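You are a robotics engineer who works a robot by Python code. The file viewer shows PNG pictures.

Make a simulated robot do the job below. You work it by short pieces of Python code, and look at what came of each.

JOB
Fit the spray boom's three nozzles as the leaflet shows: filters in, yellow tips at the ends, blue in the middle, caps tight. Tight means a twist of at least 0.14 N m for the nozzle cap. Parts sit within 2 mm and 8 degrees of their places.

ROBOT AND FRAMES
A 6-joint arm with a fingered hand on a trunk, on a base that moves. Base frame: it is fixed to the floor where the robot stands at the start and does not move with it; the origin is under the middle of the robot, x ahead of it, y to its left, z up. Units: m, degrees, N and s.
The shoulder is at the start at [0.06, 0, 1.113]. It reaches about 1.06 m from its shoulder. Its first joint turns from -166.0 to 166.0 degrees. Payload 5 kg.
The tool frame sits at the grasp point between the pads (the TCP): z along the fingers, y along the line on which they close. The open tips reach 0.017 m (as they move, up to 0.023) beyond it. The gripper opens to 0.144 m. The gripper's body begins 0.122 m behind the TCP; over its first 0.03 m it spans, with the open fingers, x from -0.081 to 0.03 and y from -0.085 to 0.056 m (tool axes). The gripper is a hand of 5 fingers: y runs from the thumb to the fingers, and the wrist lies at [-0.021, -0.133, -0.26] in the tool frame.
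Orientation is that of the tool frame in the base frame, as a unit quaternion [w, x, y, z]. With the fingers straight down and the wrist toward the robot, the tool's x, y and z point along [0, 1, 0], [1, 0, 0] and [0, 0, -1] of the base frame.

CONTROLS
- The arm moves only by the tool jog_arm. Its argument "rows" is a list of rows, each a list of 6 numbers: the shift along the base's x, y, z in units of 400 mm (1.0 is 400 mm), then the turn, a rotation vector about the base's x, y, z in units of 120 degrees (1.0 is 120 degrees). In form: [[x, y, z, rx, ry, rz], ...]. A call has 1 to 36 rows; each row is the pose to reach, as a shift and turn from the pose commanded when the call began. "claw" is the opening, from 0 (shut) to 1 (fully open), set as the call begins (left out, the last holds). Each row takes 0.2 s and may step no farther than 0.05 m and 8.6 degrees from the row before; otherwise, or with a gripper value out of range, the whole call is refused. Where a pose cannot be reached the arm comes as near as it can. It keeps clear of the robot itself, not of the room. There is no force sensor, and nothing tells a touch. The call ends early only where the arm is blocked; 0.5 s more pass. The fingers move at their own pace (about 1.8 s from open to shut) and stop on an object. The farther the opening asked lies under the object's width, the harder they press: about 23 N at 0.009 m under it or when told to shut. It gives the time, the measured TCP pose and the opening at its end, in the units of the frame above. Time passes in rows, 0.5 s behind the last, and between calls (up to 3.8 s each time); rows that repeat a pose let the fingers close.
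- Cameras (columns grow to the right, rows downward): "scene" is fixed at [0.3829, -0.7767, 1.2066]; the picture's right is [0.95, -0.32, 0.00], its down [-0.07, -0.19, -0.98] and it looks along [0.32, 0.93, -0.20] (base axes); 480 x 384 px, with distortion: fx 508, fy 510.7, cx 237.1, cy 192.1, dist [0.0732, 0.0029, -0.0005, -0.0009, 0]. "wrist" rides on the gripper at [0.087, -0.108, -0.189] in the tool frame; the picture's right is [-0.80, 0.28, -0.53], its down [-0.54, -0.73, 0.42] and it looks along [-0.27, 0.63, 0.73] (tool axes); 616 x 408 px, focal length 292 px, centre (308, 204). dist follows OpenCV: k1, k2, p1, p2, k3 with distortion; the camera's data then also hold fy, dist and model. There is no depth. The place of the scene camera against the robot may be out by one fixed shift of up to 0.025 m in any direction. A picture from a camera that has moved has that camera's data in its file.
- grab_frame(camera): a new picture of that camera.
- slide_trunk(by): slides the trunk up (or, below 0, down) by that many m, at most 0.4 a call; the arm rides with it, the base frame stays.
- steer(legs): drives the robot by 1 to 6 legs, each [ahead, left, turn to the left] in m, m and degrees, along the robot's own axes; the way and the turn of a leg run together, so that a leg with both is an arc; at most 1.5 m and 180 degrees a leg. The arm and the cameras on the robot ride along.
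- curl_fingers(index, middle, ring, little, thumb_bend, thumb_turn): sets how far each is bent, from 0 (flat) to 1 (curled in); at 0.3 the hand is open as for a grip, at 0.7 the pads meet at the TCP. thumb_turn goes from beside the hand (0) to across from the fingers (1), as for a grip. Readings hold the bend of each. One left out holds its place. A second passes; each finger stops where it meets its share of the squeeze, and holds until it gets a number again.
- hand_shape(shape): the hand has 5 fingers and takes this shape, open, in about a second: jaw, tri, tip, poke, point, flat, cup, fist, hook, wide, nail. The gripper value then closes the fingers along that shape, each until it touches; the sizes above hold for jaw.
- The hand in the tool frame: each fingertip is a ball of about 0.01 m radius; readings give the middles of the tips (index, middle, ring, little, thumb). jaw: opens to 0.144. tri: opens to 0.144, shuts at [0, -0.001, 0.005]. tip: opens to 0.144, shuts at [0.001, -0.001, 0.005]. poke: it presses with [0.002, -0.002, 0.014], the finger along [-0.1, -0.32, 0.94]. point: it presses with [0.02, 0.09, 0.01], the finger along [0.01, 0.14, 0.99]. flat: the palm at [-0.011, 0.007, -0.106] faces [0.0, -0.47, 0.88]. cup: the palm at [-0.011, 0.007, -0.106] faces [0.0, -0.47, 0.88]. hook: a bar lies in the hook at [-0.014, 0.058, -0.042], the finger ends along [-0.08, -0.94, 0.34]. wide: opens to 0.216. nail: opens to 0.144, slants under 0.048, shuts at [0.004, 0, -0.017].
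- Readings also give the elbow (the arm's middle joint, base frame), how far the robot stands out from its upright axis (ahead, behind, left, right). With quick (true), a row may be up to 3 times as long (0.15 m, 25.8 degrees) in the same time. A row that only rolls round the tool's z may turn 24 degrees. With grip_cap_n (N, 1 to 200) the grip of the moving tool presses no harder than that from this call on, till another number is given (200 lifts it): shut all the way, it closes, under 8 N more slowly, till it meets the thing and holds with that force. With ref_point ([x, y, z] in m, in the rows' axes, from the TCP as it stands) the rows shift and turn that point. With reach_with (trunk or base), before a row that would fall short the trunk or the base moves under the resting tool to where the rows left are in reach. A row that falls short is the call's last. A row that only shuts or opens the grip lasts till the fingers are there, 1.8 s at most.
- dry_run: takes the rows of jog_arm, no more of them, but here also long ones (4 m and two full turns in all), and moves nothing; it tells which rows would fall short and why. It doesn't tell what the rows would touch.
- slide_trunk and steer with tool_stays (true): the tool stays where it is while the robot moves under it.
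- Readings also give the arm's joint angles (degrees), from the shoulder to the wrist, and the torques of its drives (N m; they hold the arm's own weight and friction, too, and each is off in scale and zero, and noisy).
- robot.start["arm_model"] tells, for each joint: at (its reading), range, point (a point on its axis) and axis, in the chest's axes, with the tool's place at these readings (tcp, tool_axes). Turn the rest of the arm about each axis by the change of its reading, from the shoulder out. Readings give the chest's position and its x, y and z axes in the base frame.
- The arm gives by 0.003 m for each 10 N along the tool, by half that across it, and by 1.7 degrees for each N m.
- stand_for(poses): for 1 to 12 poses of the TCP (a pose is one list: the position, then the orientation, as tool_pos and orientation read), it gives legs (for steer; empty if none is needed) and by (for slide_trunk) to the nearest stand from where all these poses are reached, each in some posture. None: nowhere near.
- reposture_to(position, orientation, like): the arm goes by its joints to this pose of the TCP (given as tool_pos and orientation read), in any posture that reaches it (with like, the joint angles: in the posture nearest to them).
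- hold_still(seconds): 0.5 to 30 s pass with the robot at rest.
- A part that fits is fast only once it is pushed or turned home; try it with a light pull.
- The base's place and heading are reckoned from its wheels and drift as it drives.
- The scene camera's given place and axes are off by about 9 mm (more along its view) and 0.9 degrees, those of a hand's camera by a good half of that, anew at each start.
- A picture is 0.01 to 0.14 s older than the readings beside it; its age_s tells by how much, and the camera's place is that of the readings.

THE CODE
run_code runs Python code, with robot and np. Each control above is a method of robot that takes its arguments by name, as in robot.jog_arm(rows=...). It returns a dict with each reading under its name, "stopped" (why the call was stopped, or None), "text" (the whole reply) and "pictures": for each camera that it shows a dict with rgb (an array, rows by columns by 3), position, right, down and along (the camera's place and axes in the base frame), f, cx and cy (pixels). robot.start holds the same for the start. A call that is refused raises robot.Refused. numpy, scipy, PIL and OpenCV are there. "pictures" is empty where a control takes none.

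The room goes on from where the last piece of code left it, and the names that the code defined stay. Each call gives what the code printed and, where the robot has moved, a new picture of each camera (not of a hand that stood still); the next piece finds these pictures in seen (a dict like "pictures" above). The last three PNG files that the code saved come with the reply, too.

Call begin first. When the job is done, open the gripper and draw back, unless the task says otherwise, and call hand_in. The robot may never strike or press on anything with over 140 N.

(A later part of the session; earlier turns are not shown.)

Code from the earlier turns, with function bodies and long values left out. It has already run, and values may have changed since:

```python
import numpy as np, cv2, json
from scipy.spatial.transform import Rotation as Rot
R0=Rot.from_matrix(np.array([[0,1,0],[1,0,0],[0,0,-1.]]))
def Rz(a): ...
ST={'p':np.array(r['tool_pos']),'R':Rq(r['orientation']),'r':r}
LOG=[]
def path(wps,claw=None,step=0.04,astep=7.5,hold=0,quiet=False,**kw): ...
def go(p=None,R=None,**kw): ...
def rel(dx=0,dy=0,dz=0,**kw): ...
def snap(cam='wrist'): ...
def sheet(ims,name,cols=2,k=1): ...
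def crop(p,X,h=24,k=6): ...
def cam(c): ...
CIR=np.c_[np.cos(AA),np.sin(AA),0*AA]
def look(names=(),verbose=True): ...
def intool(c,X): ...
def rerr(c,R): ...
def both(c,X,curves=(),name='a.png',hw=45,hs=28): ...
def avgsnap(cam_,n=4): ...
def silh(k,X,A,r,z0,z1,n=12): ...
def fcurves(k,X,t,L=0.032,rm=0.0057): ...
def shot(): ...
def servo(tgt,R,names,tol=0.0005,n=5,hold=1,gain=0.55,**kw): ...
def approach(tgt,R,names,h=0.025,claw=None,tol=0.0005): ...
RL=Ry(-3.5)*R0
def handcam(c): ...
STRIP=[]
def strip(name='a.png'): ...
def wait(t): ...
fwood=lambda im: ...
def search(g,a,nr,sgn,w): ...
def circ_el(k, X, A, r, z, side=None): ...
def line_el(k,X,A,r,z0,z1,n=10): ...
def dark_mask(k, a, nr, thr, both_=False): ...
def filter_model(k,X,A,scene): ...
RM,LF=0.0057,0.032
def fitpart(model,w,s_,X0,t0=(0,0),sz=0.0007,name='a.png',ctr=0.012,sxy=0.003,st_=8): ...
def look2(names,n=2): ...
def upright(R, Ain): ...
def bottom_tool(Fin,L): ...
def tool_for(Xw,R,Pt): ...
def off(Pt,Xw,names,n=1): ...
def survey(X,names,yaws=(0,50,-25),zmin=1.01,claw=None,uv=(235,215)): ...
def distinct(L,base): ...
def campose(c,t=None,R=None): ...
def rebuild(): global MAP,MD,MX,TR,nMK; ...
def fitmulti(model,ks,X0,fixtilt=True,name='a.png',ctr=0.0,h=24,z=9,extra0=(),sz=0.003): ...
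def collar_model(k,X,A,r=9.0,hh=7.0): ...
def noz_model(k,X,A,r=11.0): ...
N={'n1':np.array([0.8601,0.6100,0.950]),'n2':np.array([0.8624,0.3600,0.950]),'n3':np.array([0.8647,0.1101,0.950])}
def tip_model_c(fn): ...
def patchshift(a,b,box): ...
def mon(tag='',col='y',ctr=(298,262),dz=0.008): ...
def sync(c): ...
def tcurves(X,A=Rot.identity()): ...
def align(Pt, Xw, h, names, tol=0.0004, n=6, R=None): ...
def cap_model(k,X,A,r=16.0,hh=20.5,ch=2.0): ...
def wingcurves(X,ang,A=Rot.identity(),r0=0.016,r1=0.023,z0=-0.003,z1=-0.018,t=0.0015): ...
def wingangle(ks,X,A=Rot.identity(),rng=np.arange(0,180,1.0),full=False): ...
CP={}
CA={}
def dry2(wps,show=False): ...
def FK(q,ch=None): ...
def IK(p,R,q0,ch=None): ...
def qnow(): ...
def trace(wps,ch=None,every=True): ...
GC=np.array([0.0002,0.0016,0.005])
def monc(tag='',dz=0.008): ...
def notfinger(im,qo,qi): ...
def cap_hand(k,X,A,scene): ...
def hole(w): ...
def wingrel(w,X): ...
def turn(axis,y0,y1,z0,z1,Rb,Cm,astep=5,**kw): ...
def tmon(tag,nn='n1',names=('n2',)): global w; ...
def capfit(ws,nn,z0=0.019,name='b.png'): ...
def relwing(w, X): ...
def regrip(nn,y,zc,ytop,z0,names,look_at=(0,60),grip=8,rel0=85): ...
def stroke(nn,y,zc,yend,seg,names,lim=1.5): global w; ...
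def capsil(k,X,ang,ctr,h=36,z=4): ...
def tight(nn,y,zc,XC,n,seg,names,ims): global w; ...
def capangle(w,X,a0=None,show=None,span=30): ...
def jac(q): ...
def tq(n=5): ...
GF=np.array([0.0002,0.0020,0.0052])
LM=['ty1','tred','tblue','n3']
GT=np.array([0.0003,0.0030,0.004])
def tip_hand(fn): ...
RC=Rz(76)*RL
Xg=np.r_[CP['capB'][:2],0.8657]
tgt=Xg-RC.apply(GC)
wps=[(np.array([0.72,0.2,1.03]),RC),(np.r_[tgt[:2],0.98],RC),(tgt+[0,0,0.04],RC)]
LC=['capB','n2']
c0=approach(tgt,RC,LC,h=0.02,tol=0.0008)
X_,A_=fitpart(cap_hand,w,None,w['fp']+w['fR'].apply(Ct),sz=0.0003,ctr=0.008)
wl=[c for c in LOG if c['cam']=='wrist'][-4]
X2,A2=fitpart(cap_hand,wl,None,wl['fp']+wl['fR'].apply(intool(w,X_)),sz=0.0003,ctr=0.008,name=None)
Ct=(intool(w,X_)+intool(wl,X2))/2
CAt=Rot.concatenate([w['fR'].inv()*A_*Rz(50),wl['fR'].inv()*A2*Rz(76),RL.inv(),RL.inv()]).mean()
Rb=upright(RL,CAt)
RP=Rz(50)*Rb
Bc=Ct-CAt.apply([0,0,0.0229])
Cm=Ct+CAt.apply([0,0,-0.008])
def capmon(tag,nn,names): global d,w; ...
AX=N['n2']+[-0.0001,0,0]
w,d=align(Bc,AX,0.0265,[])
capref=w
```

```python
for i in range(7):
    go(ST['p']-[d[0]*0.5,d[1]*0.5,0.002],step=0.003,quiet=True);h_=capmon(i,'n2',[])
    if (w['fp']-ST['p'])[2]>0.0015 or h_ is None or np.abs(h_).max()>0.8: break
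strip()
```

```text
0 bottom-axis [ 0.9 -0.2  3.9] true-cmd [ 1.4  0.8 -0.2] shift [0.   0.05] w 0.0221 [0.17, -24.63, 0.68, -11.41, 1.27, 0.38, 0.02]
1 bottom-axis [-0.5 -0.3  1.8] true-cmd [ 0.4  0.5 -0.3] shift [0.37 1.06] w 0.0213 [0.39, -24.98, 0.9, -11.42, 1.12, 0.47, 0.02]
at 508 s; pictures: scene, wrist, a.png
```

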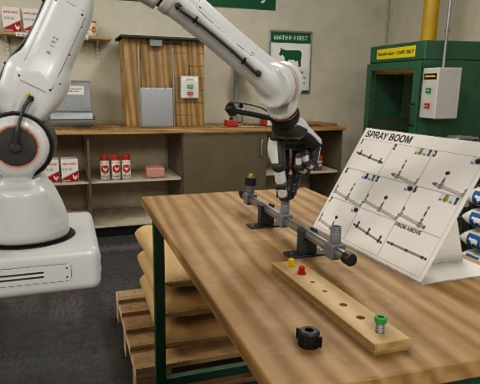

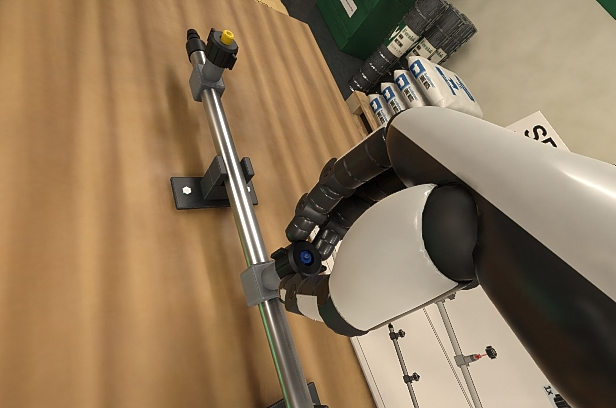

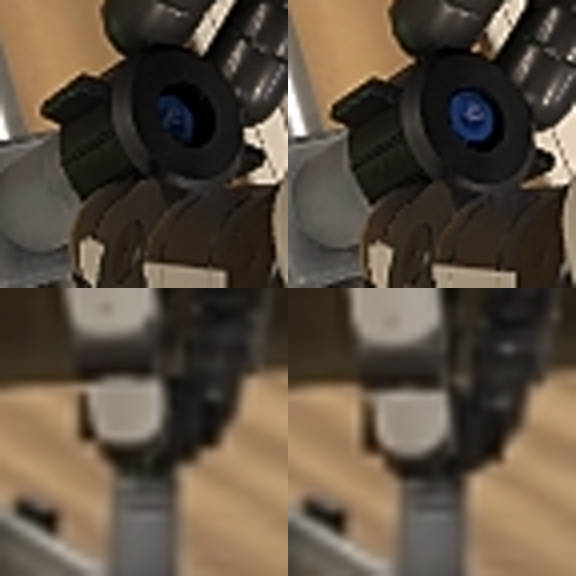

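```python
capref=w;Bc=Bc+[-0.0004,-0.0006,0];Cm=Cm+[-0.0004,-0.0006,0];Ct=Ct+[-0.0004,-0.0006,0]
for i in range(5):
    go(ST['p']-[d[0]*0.3,d[1]*0.3,0.0017],step=0.003,quiet=True);h_=capmon(i,'n2',[])
    if (w['fp']-ST['p'])[2]>0.0014 or h_ is None or np.abs(h_).max()>1.2: break
strip()
```

```text
0 bottom-axis [-0.4 -1.4  0.6] true-cmd [0.4 0.  0.3] shift [ 0.04 -0.04] w 0.0213 [-0.14, -24.24, 1.17, -11.43, 1.29, 0.36, 0.05]
1 bottom-axis [-0.  -1.2 -1.2] true-cmd [ 0.7 -0.2  0.2] shift [ 0.04 -0.19] w 0.0215 [0.47, -24.72, 1.0, -11.16, 1.1, 0.31, 0.04]
2 bottom-axis [ 0.  -0.8 -3.1] true-cmd [ 0.7 -0.1 -0.1] shift [-0.28 -1.06] w 0.0214 [-0.03, -23.73, 1.0, -11.14, 0.9, 0.3, 0.05]
3 bottom-axis [ 0.3 -0.9 -3.6] true-cmd [ 1.  -0.4  1.1] shift [-0.15 -1.28] w 0.0214 [-0.3, -22.45, 1.03, -9.97, 0.8, 0.29, 0.04]
at 510 s; pictures: scene, wrist, a.png
```

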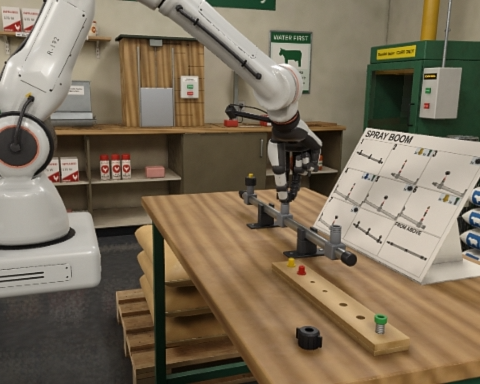

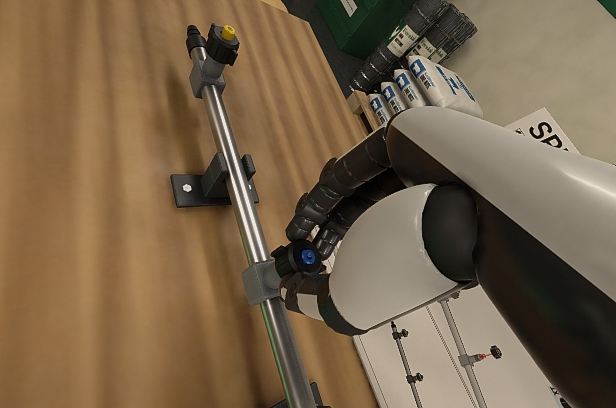

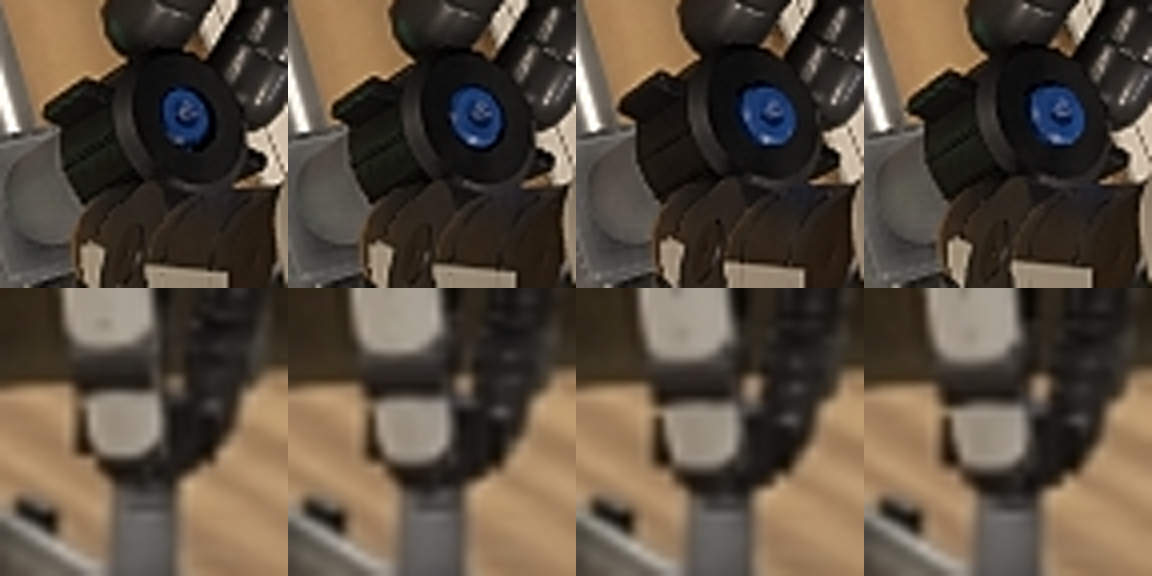

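```python
Cm=Cm+[0.0004,0.0006,0];Ct=Ct+[0.0004,0.0006,0]
Rb=Rz(-50)*ST['R'];zc=(ST['p']+ST['R'].apply(Cm))[2]-0.0003;print(zc)
def stroke(nn,y,zc,yend,seg,names,ztop,lim=12,ims=None):
    global w
    rel0=None
    while True:
        w=look(names,False);r=ST['r'];yw=np.degrees((w['fR']*R0.inv()).as_rotvec()[2]);XC=np.r_[N[nn][:2],ztop]
        v=capangle(w,XC,yw+100,ims);rl=v[0]-yw;rel0=rl if rel0 is None else rel0
        print('hand',round(yw,1),'cap',v.round(1),'rel',round(rl,1),'true-cmd',((w['fp']-ST['p'])*1000).round(1),rerr(w,ST['R']).round(2),'w',r['grip_width'],r['joint torques'])
        if y<=yend+0.1 or rl-rel0>lim or rl>122: return y,zc,ztop
        s_=min(seg,y-yend);dz=0.0028*s_/360;turn(N[nn],y,y-s_,zc,zc-dz,Rb,Cm,astep=5);y-=s_;zc-=dz;ztop-=dz
go(claw=0.0,grip_cap_n=8,hold=2,quiet=True);ims=[]
y,zc,zt=stroke('n2',50,zc,-90,28,[],0.9697,lim=15,ims=ims);sheet(ims,'a.png',6)
```

```text
0.9599057060174697
hand 50.0 cap [149.2  -0.3  -0.3] rel 99.2 true-cmd [ 0.8 -0.7  0.4] [0.15 0.5  0.07] w 0.0231 [-0.09, -23.21, 0.95, -10.73, 0.95, 0.43, 0.03]
hand 21.9 cap [122.3  -0.2   0. ] rel 100.3 true-cmd [0.7 0.2 0.7] [0.39 0.43 0.01] w 0.0222 [-1.5, -21.35, 0.87, -10.2, 0.46, -0.24, 0.08]
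hand -5.7 cap [93.2 -0.1 -0.2] rel 98.9 true-cmd [-0.2 -0.1  0.8] [0.58 0.05 0.4 ] w 0.0217 [-2.9, -20.29, 0.54, -11.18, -0.07, -1.16, 0.16]
hand -33.9 cap [64.3 -0.3 -0. ] rel 98.2 true-cmd [-0.5  0.   1. ] [ 0.31 -0.1   0.16] w 0.0217 [-2.93, -22.73, 0.71, -11.53, -0.86, -0.52, 0.09]
hand -61.8 cap [33.  -0.5  0.3] rel 94.8 true-cmd [-0.6  0.3  0.7] [ 0.22 -0.16  0.24] w 0.0217 [-2.55, -24.25, 0.92, -10.66, -1.0, -0.29, 0.08]
hand -90.2 cap [ 7.8 -0.  -0. ] rel 98.0 true-cmd [-0.   0.6  0.7] [-0.15 -0.18 -0.13] w 0.0217 [-1.58, -28.64, 0.58, -11.43, -1.26, -0.48, 0.11]
at 519 s; pictures: scene, wrist, a.png
```

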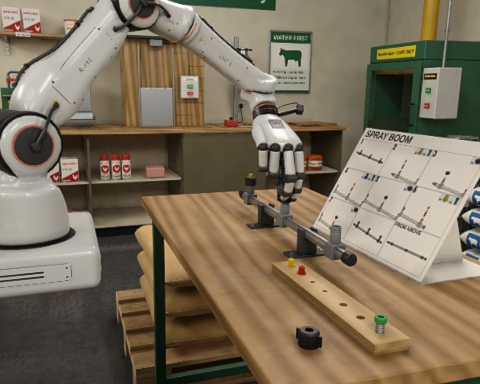

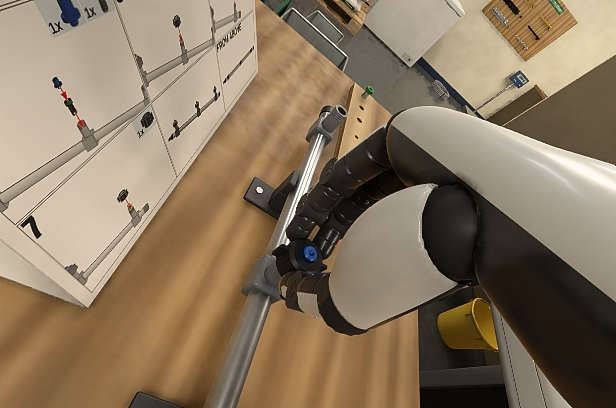

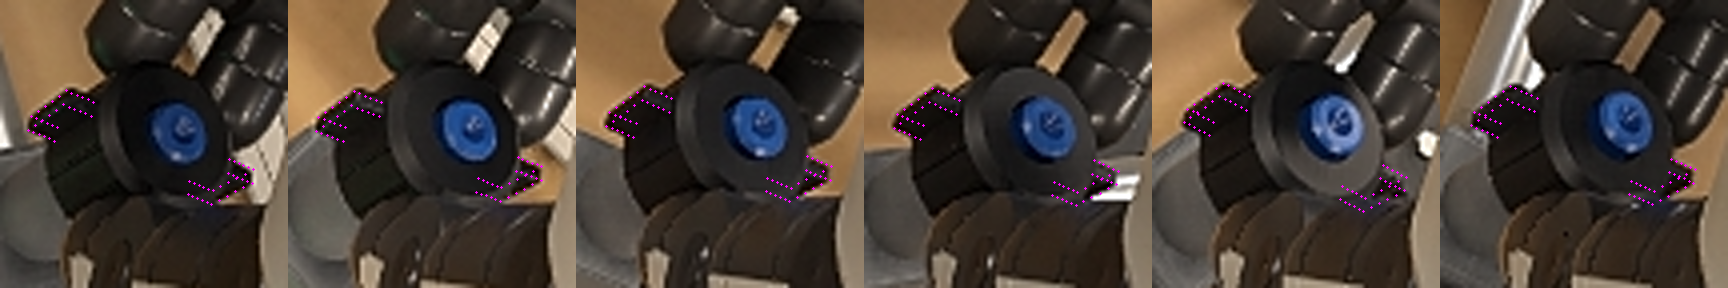

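```python
Cm=np.array([0.0006,0.0024,Cm[2]]);ims=[]
for k_ in range(2):
    y,zc,Xc,ac=regrip('n2',y,zc,112,zt-0.95,[],look_at=(0,50))
    y,zc,zt=stroke('n2',y,zc,y-183,46,[],Xc[2],ims=ims)
sheet(ims,'a.png',5)
```

```text
multi [0.8623 0.36   0.9688] rest [-0.  0.] sd [0.1  0.08 0.14 0.01 0.01] n [32, 44, 44]
cap top over nozzle [-0.15  0.   18.83] wings 6.0
regrip yaw 101.0 rel 85.0
hand 100.6 cap [188.2  -0.1   0.1] rel 87.5 true-cmd [ 1.3  1.2 -0.3] [-0.33  0.39 -0.27] w 0.0194 [1.02, -29.81, 0.97, -11.17, 1.19, 1.22, 0.02]
hand 54.8 cap [144.1  -0.1  -0.3] rel 89.3 true-cmd [ 1.8 -0.1 -0.5] [ 0.14  0.45 -0.12] w 0.0213 [-0.68, -26.0, 0.62, -11.3, 1.25, 0.65, 0.08]
hand 8.8 cap [100.8  -0.3   0.2] rel 91.9 true-cmd [ 0.8 -0.4 -0.3] [ 0.35  0.27 -0.1 ] w 0.0205 [-4.16, -22.49, 1.13, -11.51, 0.5, -1.32, 0.25]
hand -36.9 cap [53.3 -0.1  0.2] rel 90.1 true-cmd [ 0.1 -1.  -0.2] [ 0.22 -0.34  0.18] w 0.0189 [-3.74, -22.68, 0.6, -11.64, -0.72, -0.87, 0.22]
hand -82.0 cap [11.  -0.2  0.1] rel 93.0 true-cmd [-0.5 -0.4 -0.4] [ 0.24 -0.02 -0.  ] w 0.0197 [-3.18, -28.69, 0.74, -11.56, -1.14, -0.53, 0.14]
multi [0.8622 0.3601 0.9675] rest [-0. -0.] sd [0.1  0.07 0.14 0.01 0.01] n [22, 43, 45]
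cap top over nozzle [-0.22  0.06 17.48] wings 8.0
regrip yaw 103.0 rel 85.0
hand 103.0 cap [190.6  -0.   -0.1] rel 87.6 true-cmd [ 0.7  0.9 -0.4] [-0.17  0.41  0.08] w 0.0235 [0.43, -31.17, 0.57, -10.87, 1.43, 1.45, 0.05]
hand 56.9 cap [148.2  -0.3  -0. ] rel 91.3 true-cmd [ 0.8  0.4 -0.1] [-0.11  0.21 -0.01] w 0.0215 [-1.86, -25.53, 0.61, -11.1, 1.46, 0.99, 0.13]
hand 10.8 cap [102.4  -0.    0.2] rel 91.6 true-cmd [ 0.6  0.2 -0.1] [ 0.36  0.31 -0.15] w 0.0215 [-2.99, -21.38, 1.18, -12.45, 0.42, -1.29, 0.21]
hand -34.7 cap [55.2 -0.1  0. ] rel 90.0 true-cmd [-0.4  0.   0.1] [0.23 0.04 0.33] w 0.0217 [-3.57, -22.89, 0.91, -11.68, -0.62, -0.89, 0.23]
hand -80.3 cap [11.5 -0.   0.4] rel 91.8 true-cmd [-0.1  0.3 -0.4] [ 0.2  -0.11 -0.22] w 0.0223 [-2.69, -28.39, 0.97, -11.1, -0.93, -0.42, 0.1]
at 563 s; pictures: scene, wrist, b.png, a.png
```

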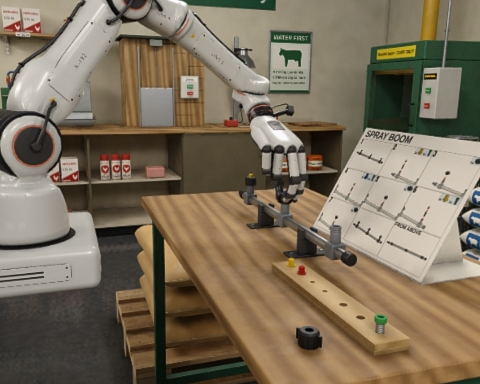

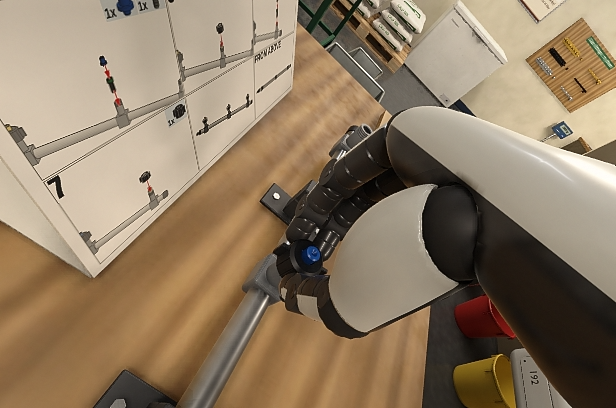

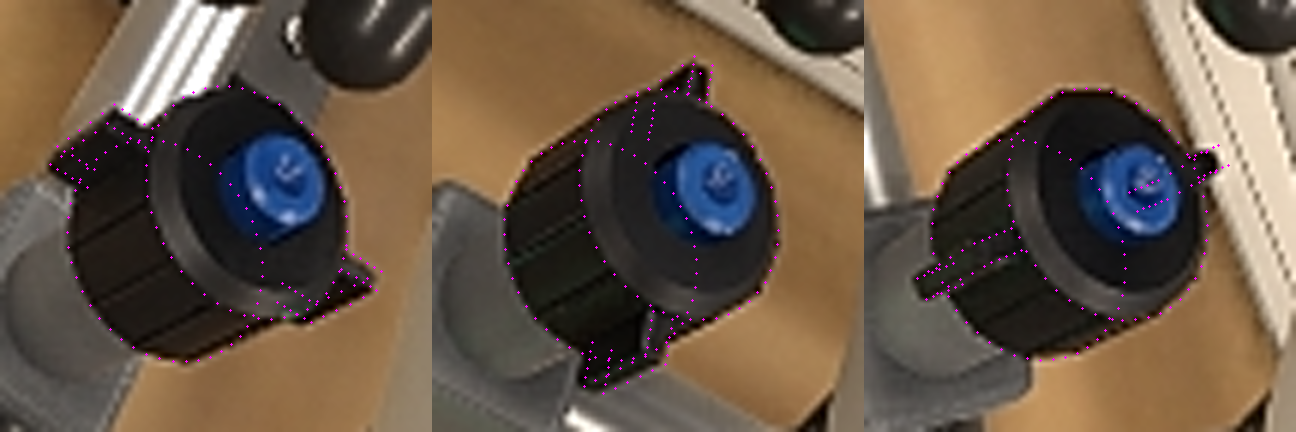

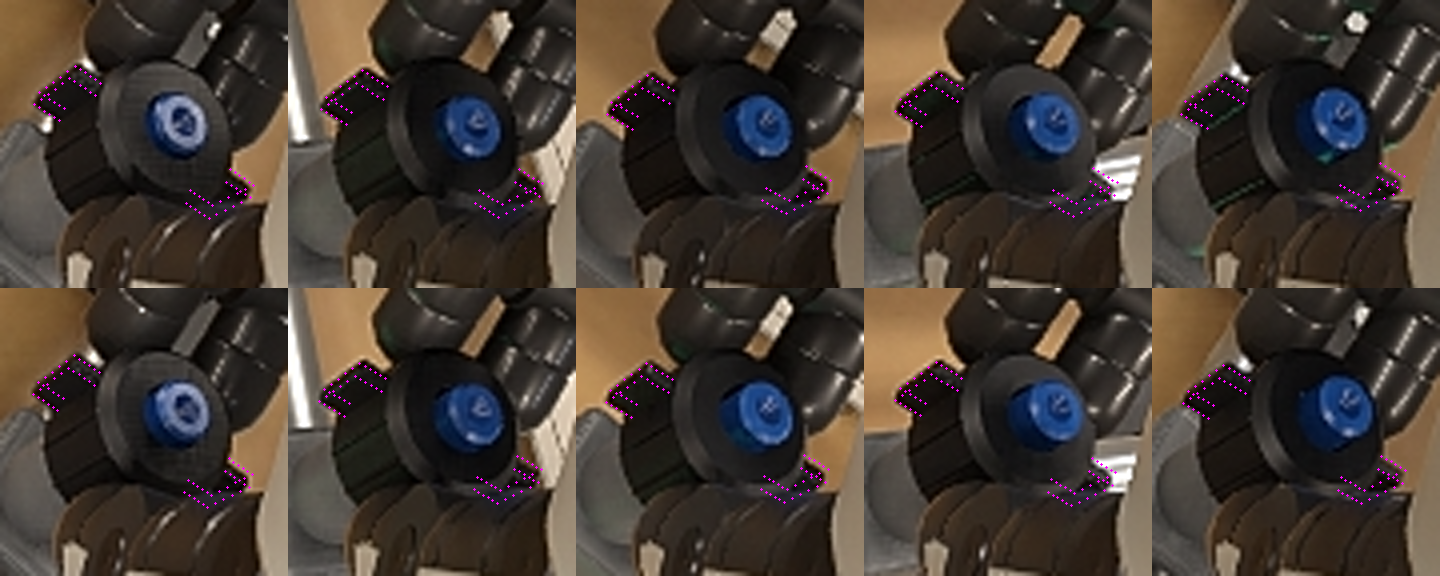

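```python
ims=[]
y,zc,Xc,ac=regrip('n2',y,zc,112,zt-0.95,[],look_at=(0,50))
yend=y-183;y,zc,zt=stroke('n2',y,zc,yend,31,[],Xc[2],ims=ims)
if y<=yend+0.1:
    y,zc,Xc,ac=regrip('n2',y,zc,112,zt-0.95,[],look_at=(0,50),rel0=82)
    y,zc,zt=stroke('n2',y,zc,y-183,15,[],Xc[2],ims=ims,lim=13)
sheet(ims[-10:],'a.png',5)
```

```text
multi [0.8625 0.3599 0.9657] rest [-0.  0.] sd [0.11 0.07 0.16 0.01 0.01] n [19, 42, 47]
cap top over nozzle [ 0.09 -0.14 15.68] wings 9.0
regrip yaw 104.0 rel 85.0
hand 103.7 cap [191.4  -0.2  -0.2] rel 87.7 true-cmd [ 0.6  1.2 -0.4] [-0.11  0.15 -0.19] w 0.0216 [-0.37, -31.31, 0.6, -10.66, 1.51, 1.45, 0.08]
hand 72.7 cap [164.7  -0.    0. ] rel 92.0 true-cmd [ 1.2  1.3 -0.8] [-0.16  0.57 -0.26] w 0.0216 [-1.23, -26.99, 1.01, -10.41, 1.59, 1.27, 0.04]
hand 41.9 cap [133.7  -0.1  -0.1] rel 91.8 true-cmd [ 0.9 -0.1 -0.5] [ 0.31  0.45 -0.04] w 0.0223 [-0.96, -24.09, 0.85, -10.8, 0.94, 0.38, 0.11]
hand 10.9 cap [104.4  -0.    0.1] rel 93.6 true-cmd [ 0.8  0.1 -0.3] [ 0.26  0.24 -0.08] w 0.0215 [-2.59, -21.82, 0.58, -11.96, 0.28, -1.28, 0.23]
hand -20.1 cap [72.7  0.  -0.2] rel 92.8 true-cmd [ 0.5 -0.3  0. ] [ 0.45  0.19 -0.04] w 0.0214 [-3.37, -22.71, 0.85, -11.93, -0.46, -1.14, 0.23]
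hand -51.0 cap [43.7  0.1 -0.2] rel 94.7 true-cmd [-0.4  0.  -0.1] [ 0.2  -0.1   0.03] w 0.0213 [-4.05, -25.02, 0.84, -11.33, -0.91, -0.6, 0.14]
hand -79.0 cap [13.3  0.   0.3] rel 92.3 true-cmd [-0.2  0.5 -0.3] [-0.01 -0.33  0.03] w 0.0213 [-2.49, -28.44, 0.55, -12.27, -1.4, -0.67, 0.18]
multi [0.8625 0.3599 0.9641] rest [-0. -0.] sd [0.1  0.07 0.15 0.01 0.01] n [19, 40, 47]
cap top over nozzle [ 0.06 -0.11 14.13] wings 11.0
regrip yaw 109.0 rel 82.0
hand 108.8 cap [193.8   0.    0.1] rel 85.0 true-cmd [ 0.   1.6 -0.3] [-0.32  0.24 -0.15] w 0.0231 [0.59, -31.17, 0.98, -11.57, 1.39, 1.13, -0.03]
hand 94.0 cap [181.8  -0.1   0.2] rel 87.8 true-cmd [ 0.1  1.7 -0.2] [-0.31  0.61  0.11] w 0.0227 [0.58, -30.28, 0.87, -10.93, 1.6, 1.11, 0.02]
hand 78.7 cap [171.1   0.2   0.1] rel 92.3 true-cmd [ 0.7  1.3 -0.5] [-0.01  0.39 -0.17] w 0.0228 [0.87, -28.55, 1.15, -11.37, 1.41, 0.39, 0.03]
hand 64.1 cap [160.7   0.   -0. ] rel 96.6 true-cmd [ 0.5  1.6 -0.5] [0.01 0.41 0.19] w 0.0231 [0.67, -26.88, 0.72, -11.72, 1.33, 0.35, 0.04]
hand 49.4 cap [150.9   0.   -0. ] rel 101.6 true-cmd [ 0.6  1.6 -0.2] [-0.01  0.38  0.44] w 0.0231 [0.97, -26.27, 1.11, -12.56, 1.35, -0.28, 0.06]
at 603 s; pictures: scene, wrist, b.png, a.png
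```

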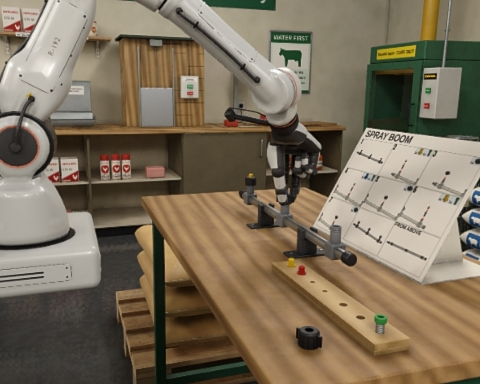

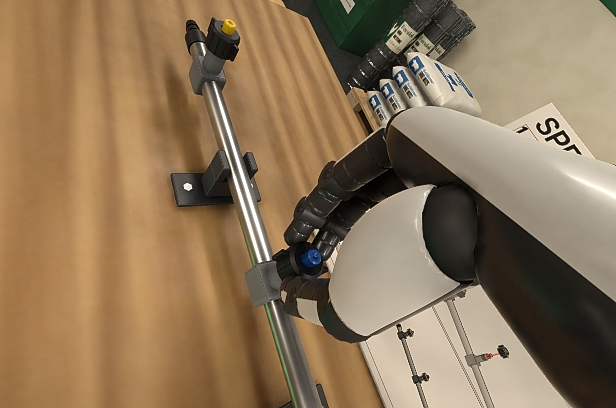

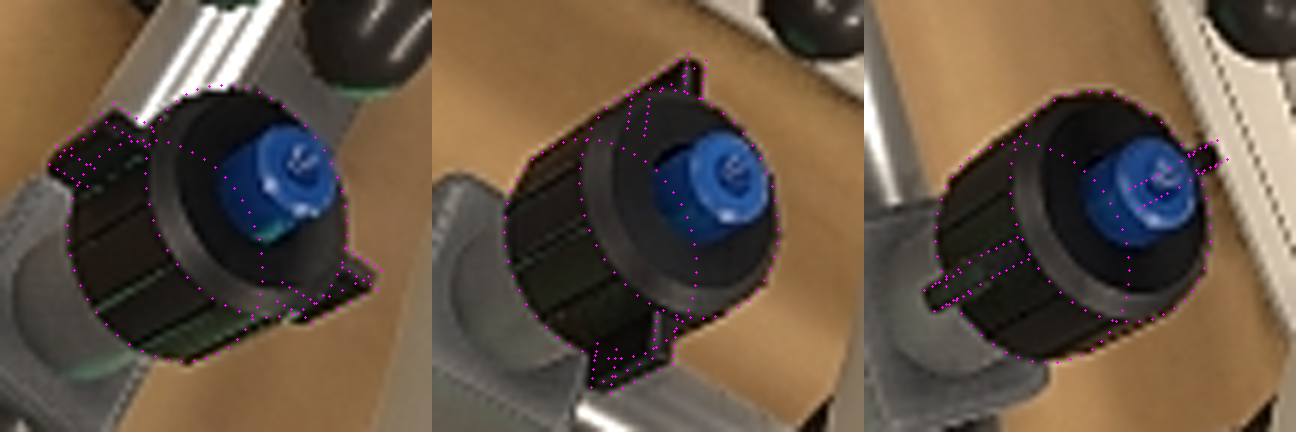

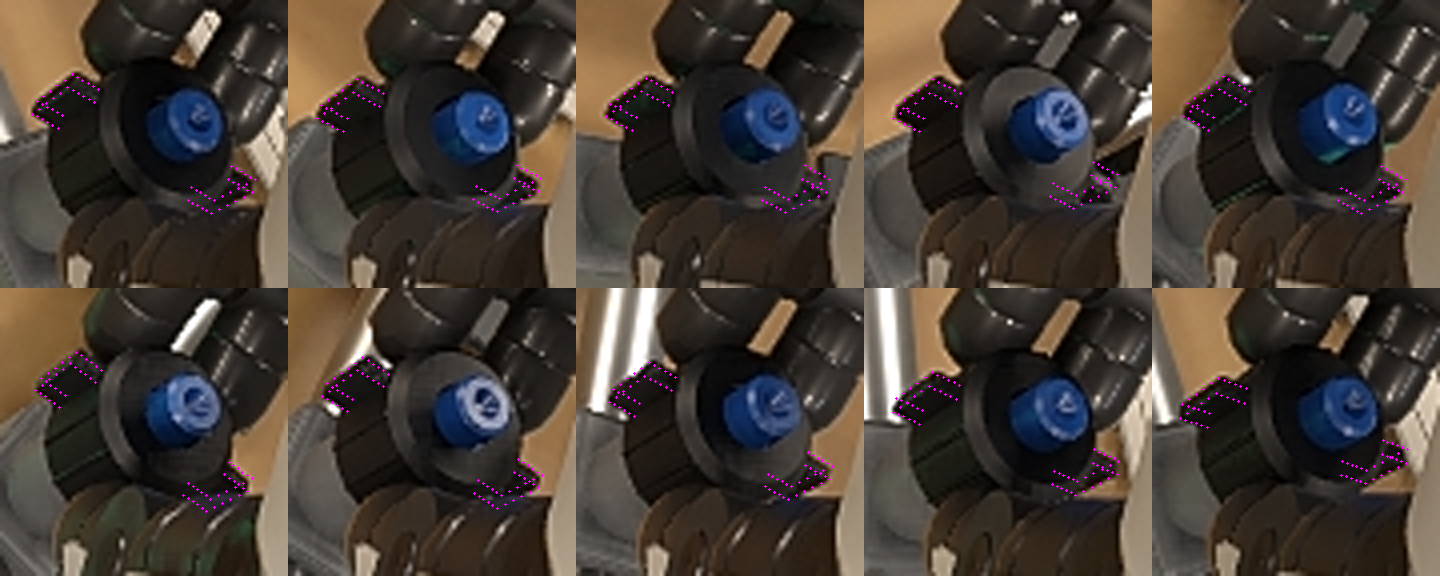

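```python
import inspect
print(y, zc, zt, ST['p'], rerr)
go(claw=0,grip_cap_n=16,hold=3)
XC=np.r_[N['n2'][:2],0.9638]
ims=[]
y=tight('n2',y,zc,XC,6,6,[],ims)
print(y)
```

```text
49.0 0.9538649435031284 0.9636649435031285 [0.86098192 0.35760322 0.95967137] <function rerr at 0x7f02431fdd00>
t 604.0 pos [0.8617, 0.3589, 0.9585] err mm [ 0.7  1.3 -1.2] rot err [-0.09  0.48  0.19] w 0.0208 stop None
hand 43.5 cap [148.7  -0.1   0.1] rel 105.2 yaw give [0.05 0.27 0.55] w 0.0207 [[13.4, 19.1, 5.4], [-12.2, 19.6, 5.3], [-2.2, -22.8, 3.8]] [0.91, -24.54, 0.75, -12.68, 1.25, -0.26, 0.22]
hand 37.5 cap [149.2  -0.    0.1] rel 111.7 yaw give [-0.15  0.2   0.54] w 0.0222 [[12.8, 20.4, 5.1], [-12.1, 17.2, 4.9], [-0.9, -22.7, 3.3]] [-0.24, -24.97, 0.73, -11.54, 1.1, 0.37, 0.37]
hand 31.4 cap [148.7   0.1   0.2] rel 117.2 yaw give [0.1  0.12 0.5 ] w 0.0213 [[11.6, 19.8, 5.6], [-12.4, 18.0, 4.4], [-1.9, -24.3, 3.4]] [-1.75, -24.01, 1.17, -11.13, 1.13, 0.5, 0.34]
hand 25.6 cap [147.7  -0.2   0.1] rel 122.1 yaw give [-0.01  0.3   0.63] w 0.0209 [[12.2, 17.5, 4.7], [-12.4, 19.3, 5.4], [2.2, -22.9, 3.7]] [-0.13, -23.07, 0.79, -10.85, 0.59, -0.33, 0.23]
25.0
at 608 s; pictures: scene, wrist
```

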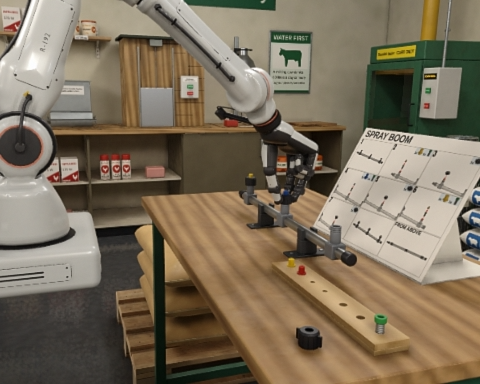

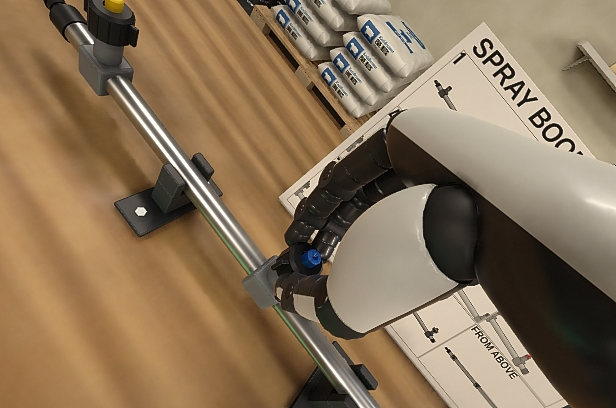

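```python
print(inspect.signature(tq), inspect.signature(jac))
go(claw=0,grip_cap_n=22,hold=3)
y=tight('n2',y,zc,XC,1,4,[],ims)
tA=tq()
print(y,tA)
```

```text
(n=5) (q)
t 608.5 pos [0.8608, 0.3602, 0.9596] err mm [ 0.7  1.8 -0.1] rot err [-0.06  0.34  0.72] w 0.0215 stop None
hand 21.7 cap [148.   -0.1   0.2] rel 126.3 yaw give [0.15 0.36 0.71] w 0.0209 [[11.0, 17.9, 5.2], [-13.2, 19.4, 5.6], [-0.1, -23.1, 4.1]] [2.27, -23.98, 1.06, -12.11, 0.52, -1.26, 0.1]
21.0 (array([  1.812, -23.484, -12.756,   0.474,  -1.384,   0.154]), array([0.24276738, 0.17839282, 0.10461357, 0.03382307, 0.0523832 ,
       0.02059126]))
at 612 s; pictures: scene, wrist
```

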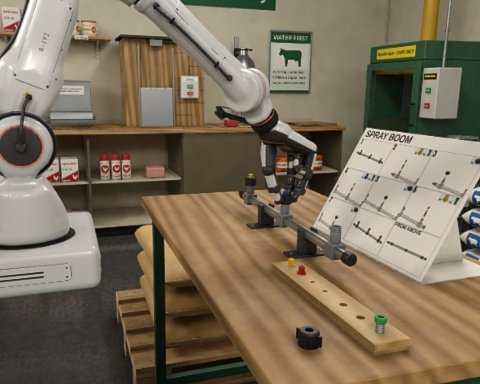

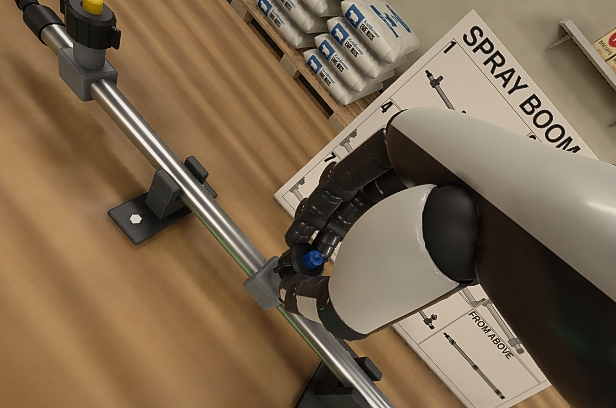

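```python
y=tight('n2',y,zc,XC,1,4,[],ims)
tB=tq(8)
qB=qnow()
print(y,tB)
go(claw=0.47,hold=5)
tO=tq(8)
print(tO)
J=jac(qB)
print(J.shape)
print('wrench A',np.round(np.linalg.solve(J.T,tA[0]-tO[0]),3))
print('wrench B',np.round(np.linalg.solve(J.T,tB[0]-tO[0]),3))
```

```text
hand 17.5 cap [147.1  -0.    0.1] rel 129.6 yaw give [0.06 0.28 0.57] w 0.0207 [[11.0, 17.9, 5.2], [-12.3, 20.5, 5.8], [-1.9, -22.9, 4.4]] [1.62, -23.82, 0.63, -12.51, 0.28, -1.52, 0.15]
17.0 (array([  1.59875, -23.6375 , -12.525  ,   0.38375,  -1.34625,   0.2225 ]), array([0.28541363, 0.25601514, 0.25357445, 0.05337076, 0.07532222,
       0.0399218 ]))
t 619.5 pos [0.8587, 0.3612, 0.96] err mm [-1.2  2.5  0.3] rot err [ 0.04  0.5  -0.03] w 0.0678 stop None
(array([ -0.2275 , -22.29125, -11.7775 ,   0.2825 ,  -1.1025 ,   0.07375]), array([0.26887497, 0.18414923, 0.16467772, 0.03897114, 0.02947457,
       0.02825664]))
(6, 6)
wrench A [ 0.226 -4.606  1.218  1.415 -0.379  0.643]
wrench B [-0.636 -3.35   2.48   0.526  0.007  0.041]
at 624 s; pictures: scene, wrist
```

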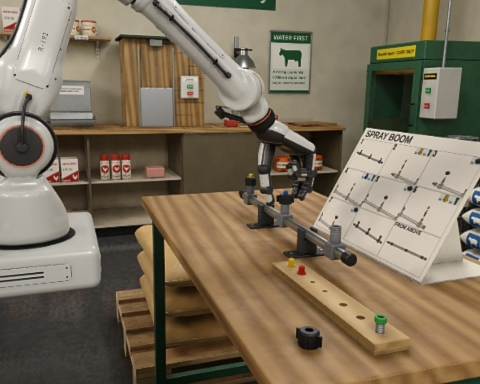

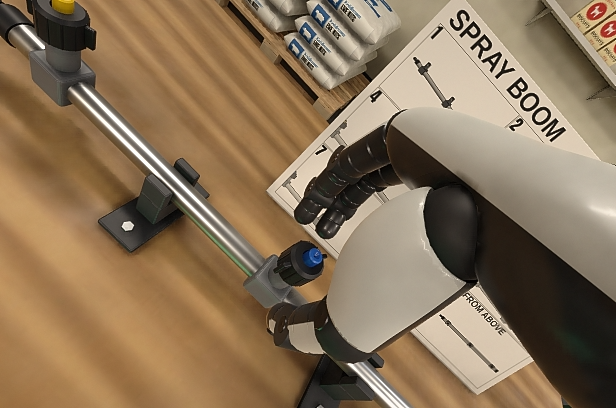

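```python
rel(0,0,0.06)
ws=survey(np.r_[N['n2'][:2],0.96],[],yaws=(20,60,-10),zmin=1.02)
r=capfit(ws,'n2',z0=0.0137)
print(r)
```

```text
t 624.5 pos [0.8588, 0.3616, 1.0193] err mm [-1.1  2.9 -0.4] rot err [ 0.13  0.43 -0.02] w 0.0678 stop None
locate n 273 corr [ 0.17 -0.11  1.13 -0.09  0.03 -0.03] sd [0.11 0.07 0.08] med 0.25 true-cmd mm [0.5 2.4 1.7]
locate n 79 corr [ 0.59  0.75 -0.14 -0.01 -0.06  0.01] sd [0.17 0.13 0.17] med 0.22 true-cmd mm [-0.4  1.2  0. ]
locate n 256 corr [ 0.18 -0.44  0.09  0.06 -0.12  0.05] sd [0.1  0.07 0.09] med 0.19 true-cmd mm [0.2 0.8 0.2]
multi [0.8619 0.36   0.9642] rest [0. 0.] sd [0.18 0.08 0.28 0.01 0.01] n [40, 27, 43]
cap top over nozzle [-0.46 -0.01 14.16] wings 150.0
(array([0.86194224, 0.35999262, 0.96416366]), np.float64(150.0))
at 630 s; pictures: scene, wrist, b.png
```

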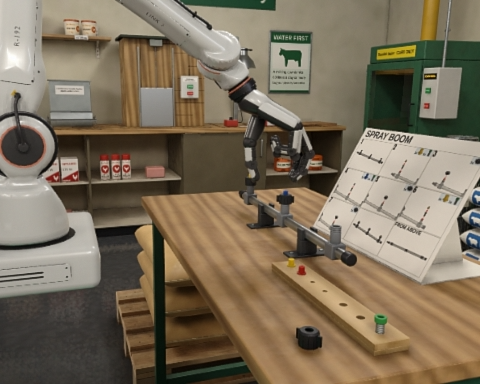

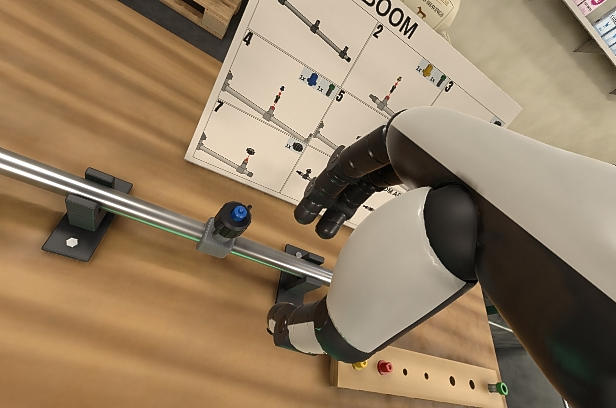

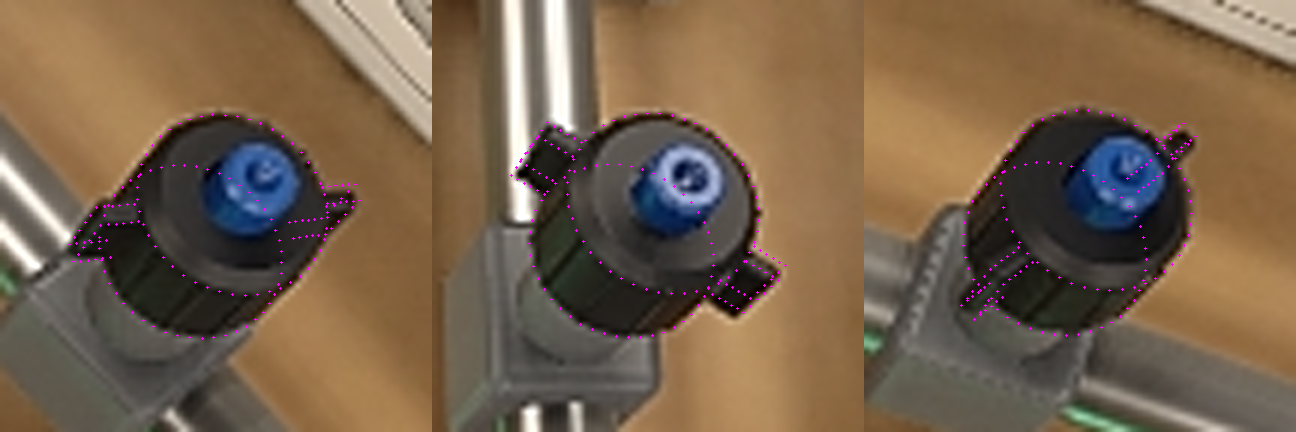

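```python
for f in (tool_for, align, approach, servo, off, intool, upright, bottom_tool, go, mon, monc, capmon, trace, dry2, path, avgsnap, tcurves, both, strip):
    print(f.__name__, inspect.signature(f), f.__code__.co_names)
print(Cm, Rb.as_rotvec(degrees=True), LM, LF, c0, GF, GT, GC)
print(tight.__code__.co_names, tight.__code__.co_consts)
```

```text
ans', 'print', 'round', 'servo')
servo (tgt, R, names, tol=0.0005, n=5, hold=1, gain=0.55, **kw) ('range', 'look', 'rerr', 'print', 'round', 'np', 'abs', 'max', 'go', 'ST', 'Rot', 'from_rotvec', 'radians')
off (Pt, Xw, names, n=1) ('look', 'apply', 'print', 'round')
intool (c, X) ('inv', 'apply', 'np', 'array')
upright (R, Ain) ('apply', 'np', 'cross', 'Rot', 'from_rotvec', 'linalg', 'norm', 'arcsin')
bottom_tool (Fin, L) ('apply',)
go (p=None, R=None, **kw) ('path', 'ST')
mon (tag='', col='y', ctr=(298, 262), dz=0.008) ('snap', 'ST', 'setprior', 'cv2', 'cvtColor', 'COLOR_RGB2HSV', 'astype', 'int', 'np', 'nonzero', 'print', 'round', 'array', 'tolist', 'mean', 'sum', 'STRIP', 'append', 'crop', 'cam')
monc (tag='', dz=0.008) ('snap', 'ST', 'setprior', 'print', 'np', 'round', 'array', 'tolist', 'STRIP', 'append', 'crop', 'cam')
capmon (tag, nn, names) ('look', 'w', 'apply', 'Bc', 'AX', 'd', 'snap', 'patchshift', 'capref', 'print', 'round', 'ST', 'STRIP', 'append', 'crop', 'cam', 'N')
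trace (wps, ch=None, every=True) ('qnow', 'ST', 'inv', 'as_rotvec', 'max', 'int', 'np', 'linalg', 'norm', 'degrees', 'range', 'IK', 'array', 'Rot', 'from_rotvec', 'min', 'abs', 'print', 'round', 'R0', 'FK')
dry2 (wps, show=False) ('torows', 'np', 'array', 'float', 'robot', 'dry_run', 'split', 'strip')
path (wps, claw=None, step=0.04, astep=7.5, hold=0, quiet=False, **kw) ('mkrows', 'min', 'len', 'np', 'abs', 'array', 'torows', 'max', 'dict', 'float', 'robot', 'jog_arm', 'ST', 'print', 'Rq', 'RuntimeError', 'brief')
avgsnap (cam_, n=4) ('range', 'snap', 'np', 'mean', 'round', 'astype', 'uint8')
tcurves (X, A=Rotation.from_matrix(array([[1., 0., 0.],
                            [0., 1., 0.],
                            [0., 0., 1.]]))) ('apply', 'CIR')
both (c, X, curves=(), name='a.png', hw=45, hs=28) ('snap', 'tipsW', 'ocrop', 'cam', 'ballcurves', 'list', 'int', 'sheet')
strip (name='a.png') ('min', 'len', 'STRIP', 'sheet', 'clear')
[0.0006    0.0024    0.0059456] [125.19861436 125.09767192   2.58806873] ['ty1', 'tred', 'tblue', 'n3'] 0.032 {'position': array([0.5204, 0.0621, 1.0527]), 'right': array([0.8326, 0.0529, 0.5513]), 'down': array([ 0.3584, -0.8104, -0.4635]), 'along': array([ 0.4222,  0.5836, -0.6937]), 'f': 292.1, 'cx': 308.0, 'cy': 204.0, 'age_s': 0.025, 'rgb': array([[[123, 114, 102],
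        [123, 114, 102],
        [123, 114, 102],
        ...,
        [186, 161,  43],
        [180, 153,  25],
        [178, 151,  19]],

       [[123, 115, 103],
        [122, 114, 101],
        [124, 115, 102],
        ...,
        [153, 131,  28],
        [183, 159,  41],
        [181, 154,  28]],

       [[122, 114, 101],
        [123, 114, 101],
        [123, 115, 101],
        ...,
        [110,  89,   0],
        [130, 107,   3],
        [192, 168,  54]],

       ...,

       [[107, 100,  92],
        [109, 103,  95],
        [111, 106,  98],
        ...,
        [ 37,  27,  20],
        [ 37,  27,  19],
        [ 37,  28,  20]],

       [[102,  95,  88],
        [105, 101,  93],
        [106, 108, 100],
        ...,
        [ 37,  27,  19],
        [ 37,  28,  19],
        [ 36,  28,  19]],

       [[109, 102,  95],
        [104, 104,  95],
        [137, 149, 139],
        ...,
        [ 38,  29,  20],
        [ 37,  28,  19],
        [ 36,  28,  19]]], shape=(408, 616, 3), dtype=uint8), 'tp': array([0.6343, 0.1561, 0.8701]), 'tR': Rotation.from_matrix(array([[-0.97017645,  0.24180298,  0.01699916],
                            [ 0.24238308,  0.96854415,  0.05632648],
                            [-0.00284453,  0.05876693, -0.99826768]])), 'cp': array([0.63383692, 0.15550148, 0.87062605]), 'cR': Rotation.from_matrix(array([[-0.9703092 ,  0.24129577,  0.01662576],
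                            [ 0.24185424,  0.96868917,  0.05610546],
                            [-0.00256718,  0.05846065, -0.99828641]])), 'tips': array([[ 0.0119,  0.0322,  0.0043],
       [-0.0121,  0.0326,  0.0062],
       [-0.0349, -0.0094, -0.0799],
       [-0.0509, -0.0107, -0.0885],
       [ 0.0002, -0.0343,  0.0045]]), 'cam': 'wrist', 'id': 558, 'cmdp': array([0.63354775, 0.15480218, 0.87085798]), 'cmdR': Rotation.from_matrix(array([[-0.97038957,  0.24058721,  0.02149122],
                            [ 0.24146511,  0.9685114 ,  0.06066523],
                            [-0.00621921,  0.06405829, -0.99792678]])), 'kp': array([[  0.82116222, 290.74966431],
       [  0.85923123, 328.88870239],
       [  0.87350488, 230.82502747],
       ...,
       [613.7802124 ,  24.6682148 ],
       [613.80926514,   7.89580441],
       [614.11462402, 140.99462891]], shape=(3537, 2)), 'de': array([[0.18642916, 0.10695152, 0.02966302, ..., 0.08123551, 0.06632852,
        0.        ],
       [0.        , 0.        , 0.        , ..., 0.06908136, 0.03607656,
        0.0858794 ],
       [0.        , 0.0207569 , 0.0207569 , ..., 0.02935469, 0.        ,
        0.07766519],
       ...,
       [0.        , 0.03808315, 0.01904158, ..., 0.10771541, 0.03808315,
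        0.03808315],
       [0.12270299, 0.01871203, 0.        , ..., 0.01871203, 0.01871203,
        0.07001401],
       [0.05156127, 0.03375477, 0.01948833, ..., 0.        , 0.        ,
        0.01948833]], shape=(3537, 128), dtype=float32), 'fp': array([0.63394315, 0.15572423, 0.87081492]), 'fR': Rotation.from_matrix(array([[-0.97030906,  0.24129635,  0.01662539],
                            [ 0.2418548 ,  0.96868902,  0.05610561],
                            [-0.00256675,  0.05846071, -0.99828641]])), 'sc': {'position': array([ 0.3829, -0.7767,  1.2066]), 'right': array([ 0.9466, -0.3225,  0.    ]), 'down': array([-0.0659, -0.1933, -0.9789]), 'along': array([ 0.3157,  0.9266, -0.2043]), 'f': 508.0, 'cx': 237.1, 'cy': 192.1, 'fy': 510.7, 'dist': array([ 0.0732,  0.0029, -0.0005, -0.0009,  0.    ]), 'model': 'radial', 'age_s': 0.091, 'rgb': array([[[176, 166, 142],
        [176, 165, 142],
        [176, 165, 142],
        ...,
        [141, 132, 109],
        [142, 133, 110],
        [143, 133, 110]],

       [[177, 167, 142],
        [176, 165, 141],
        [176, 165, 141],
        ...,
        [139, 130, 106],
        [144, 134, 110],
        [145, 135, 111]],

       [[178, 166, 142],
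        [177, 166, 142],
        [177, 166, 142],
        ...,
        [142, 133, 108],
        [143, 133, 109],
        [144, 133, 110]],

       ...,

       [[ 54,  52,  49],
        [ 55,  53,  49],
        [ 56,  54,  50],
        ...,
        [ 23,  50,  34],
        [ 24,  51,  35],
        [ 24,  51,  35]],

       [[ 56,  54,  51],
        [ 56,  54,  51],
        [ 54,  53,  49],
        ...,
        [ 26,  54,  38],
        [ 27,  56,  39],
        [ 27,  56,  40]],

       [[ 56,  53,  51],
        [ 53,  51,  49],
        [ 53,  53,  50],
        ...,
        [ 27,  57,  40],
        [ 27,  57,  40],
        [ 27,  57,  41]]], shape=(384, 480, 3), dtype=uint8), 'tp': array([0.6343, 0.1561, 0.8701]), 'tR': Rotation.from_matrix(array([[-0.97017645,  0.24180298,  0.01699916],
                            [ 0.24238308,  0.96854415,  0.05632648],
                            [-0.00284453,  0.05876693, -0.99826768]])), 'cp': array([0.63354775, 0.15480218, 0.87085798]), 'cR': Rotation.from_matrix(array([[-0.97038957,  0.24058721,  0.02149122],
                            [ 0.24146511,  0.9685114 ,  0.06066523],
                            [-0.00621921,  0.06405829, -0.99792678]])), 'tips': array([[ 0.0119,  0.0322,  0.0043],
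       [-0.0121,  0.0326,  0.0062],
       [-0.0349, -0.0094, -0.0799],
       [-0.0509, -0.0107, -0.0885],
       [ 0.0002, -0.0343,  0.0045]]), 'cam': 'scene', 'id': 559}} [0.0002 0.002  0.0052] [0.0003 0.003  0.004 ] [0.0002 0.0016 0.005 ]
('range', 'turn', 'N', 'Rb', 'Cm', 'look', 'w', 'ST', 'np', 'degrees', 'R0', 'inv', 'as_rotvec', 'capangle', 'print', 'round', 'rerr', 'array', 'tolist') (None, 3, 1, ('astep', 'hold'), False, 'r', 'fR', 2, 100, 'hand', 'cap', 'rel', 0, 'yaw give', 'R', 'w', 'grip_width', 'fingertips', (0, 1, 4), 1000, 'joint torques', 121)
at 630 s; pictures: none, as the robot has not moved
```

```python
y=72.0
Rg=Rz(y)*Rb
pt=tool_for(np.r_[N['n2'][:2],0.9543],Rg,Cm)
go(pt+[0,0,0.05],Rg,claw=0.47,hold=1)
go(pt,Rg,step=0.012,hold=2)
print('q',np.round(qnow(),1))
tO1=tq(8)
go(claw=0,grip_cap_n=22,hold=5)
tG=tq(8)
zc=0.9543
ims=[]
y=tight('n2',y,zc,XC,3,5,[],ims)
tL=tq(8); J=jac(qnow())
print('cond',np.linalg.cond(J))
print('wrench',np.round(np.linalg.solve(J.T,tL[0]-tG[0]),3), np.round(np.linalg.solve(J.T,tL[0]-tO1[0]),3))
```

```text
t 632.3 pos [0.8622, 0.3572, 1.0111] err mm [ 0.2 -0.   1. ] rot err [-0.45  0.25  0.21] w 0.0678 stop None
t 633.8 pos [0.861, 0.3572, 0.9591] err mm [-1. -0. -1.] rot err [-0.31  0.35 -0.03] w 0.0678 stop None
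q [   4.7   26.    98.5   31.4   64.8 -123.1]
t 641.3 pos [0.8609, 0.3569, 0.9589] err mm [-1.1 -0.3 -1.2] rot err [-0.44  0.25 -0.14] w 0.0218 stop None
hand 67.0 cap [149.3   0.   -0.1] rel 82.3 yaw give [-0.24  0.35  0.06] w 0.0215 [[12.5, 20.2, 4.7], [-11.5, 20.7, 5.0], [-0.7, -21.3, 4.1]] [0.24, -28.48, 0.65, -12.78, 1.68, 0.49, -0.1]
hand 61.8 cap [148.6  -0.   -0.1] rel 86.7 yaw give [-0.08  0.45 -0.1 ] w 0.0211 [[13.8, 18.8, 4.8], [-12.7, 20.7, 4.1], [-2.2, -20.7, 4.2]] [-0.06, -27.12, 0.7, -13.21, 1.91, 0.43, 0.06]
hand 57.2 cap [149.9  -0.   -0. ] rel 92.7 yaw give [0.11 0.53 0.29] w 0.0205 [[12.5, 18.2, 4.5], [-12.7, 20.7, 4.1], [-3.0, -20.1, 4.1]] [0.07, -26.6, 0.57, -13.65, 1.87, 0.17, -0.01]
cond 10.358719868751848
wrench [ 8.005 -0.904 -1.035 -0.026  1.378  0.389] [ 7.554  0.224 -0.169 -0.089  1.065  0.235]
at 652 s; pictures: scene, wrist
```

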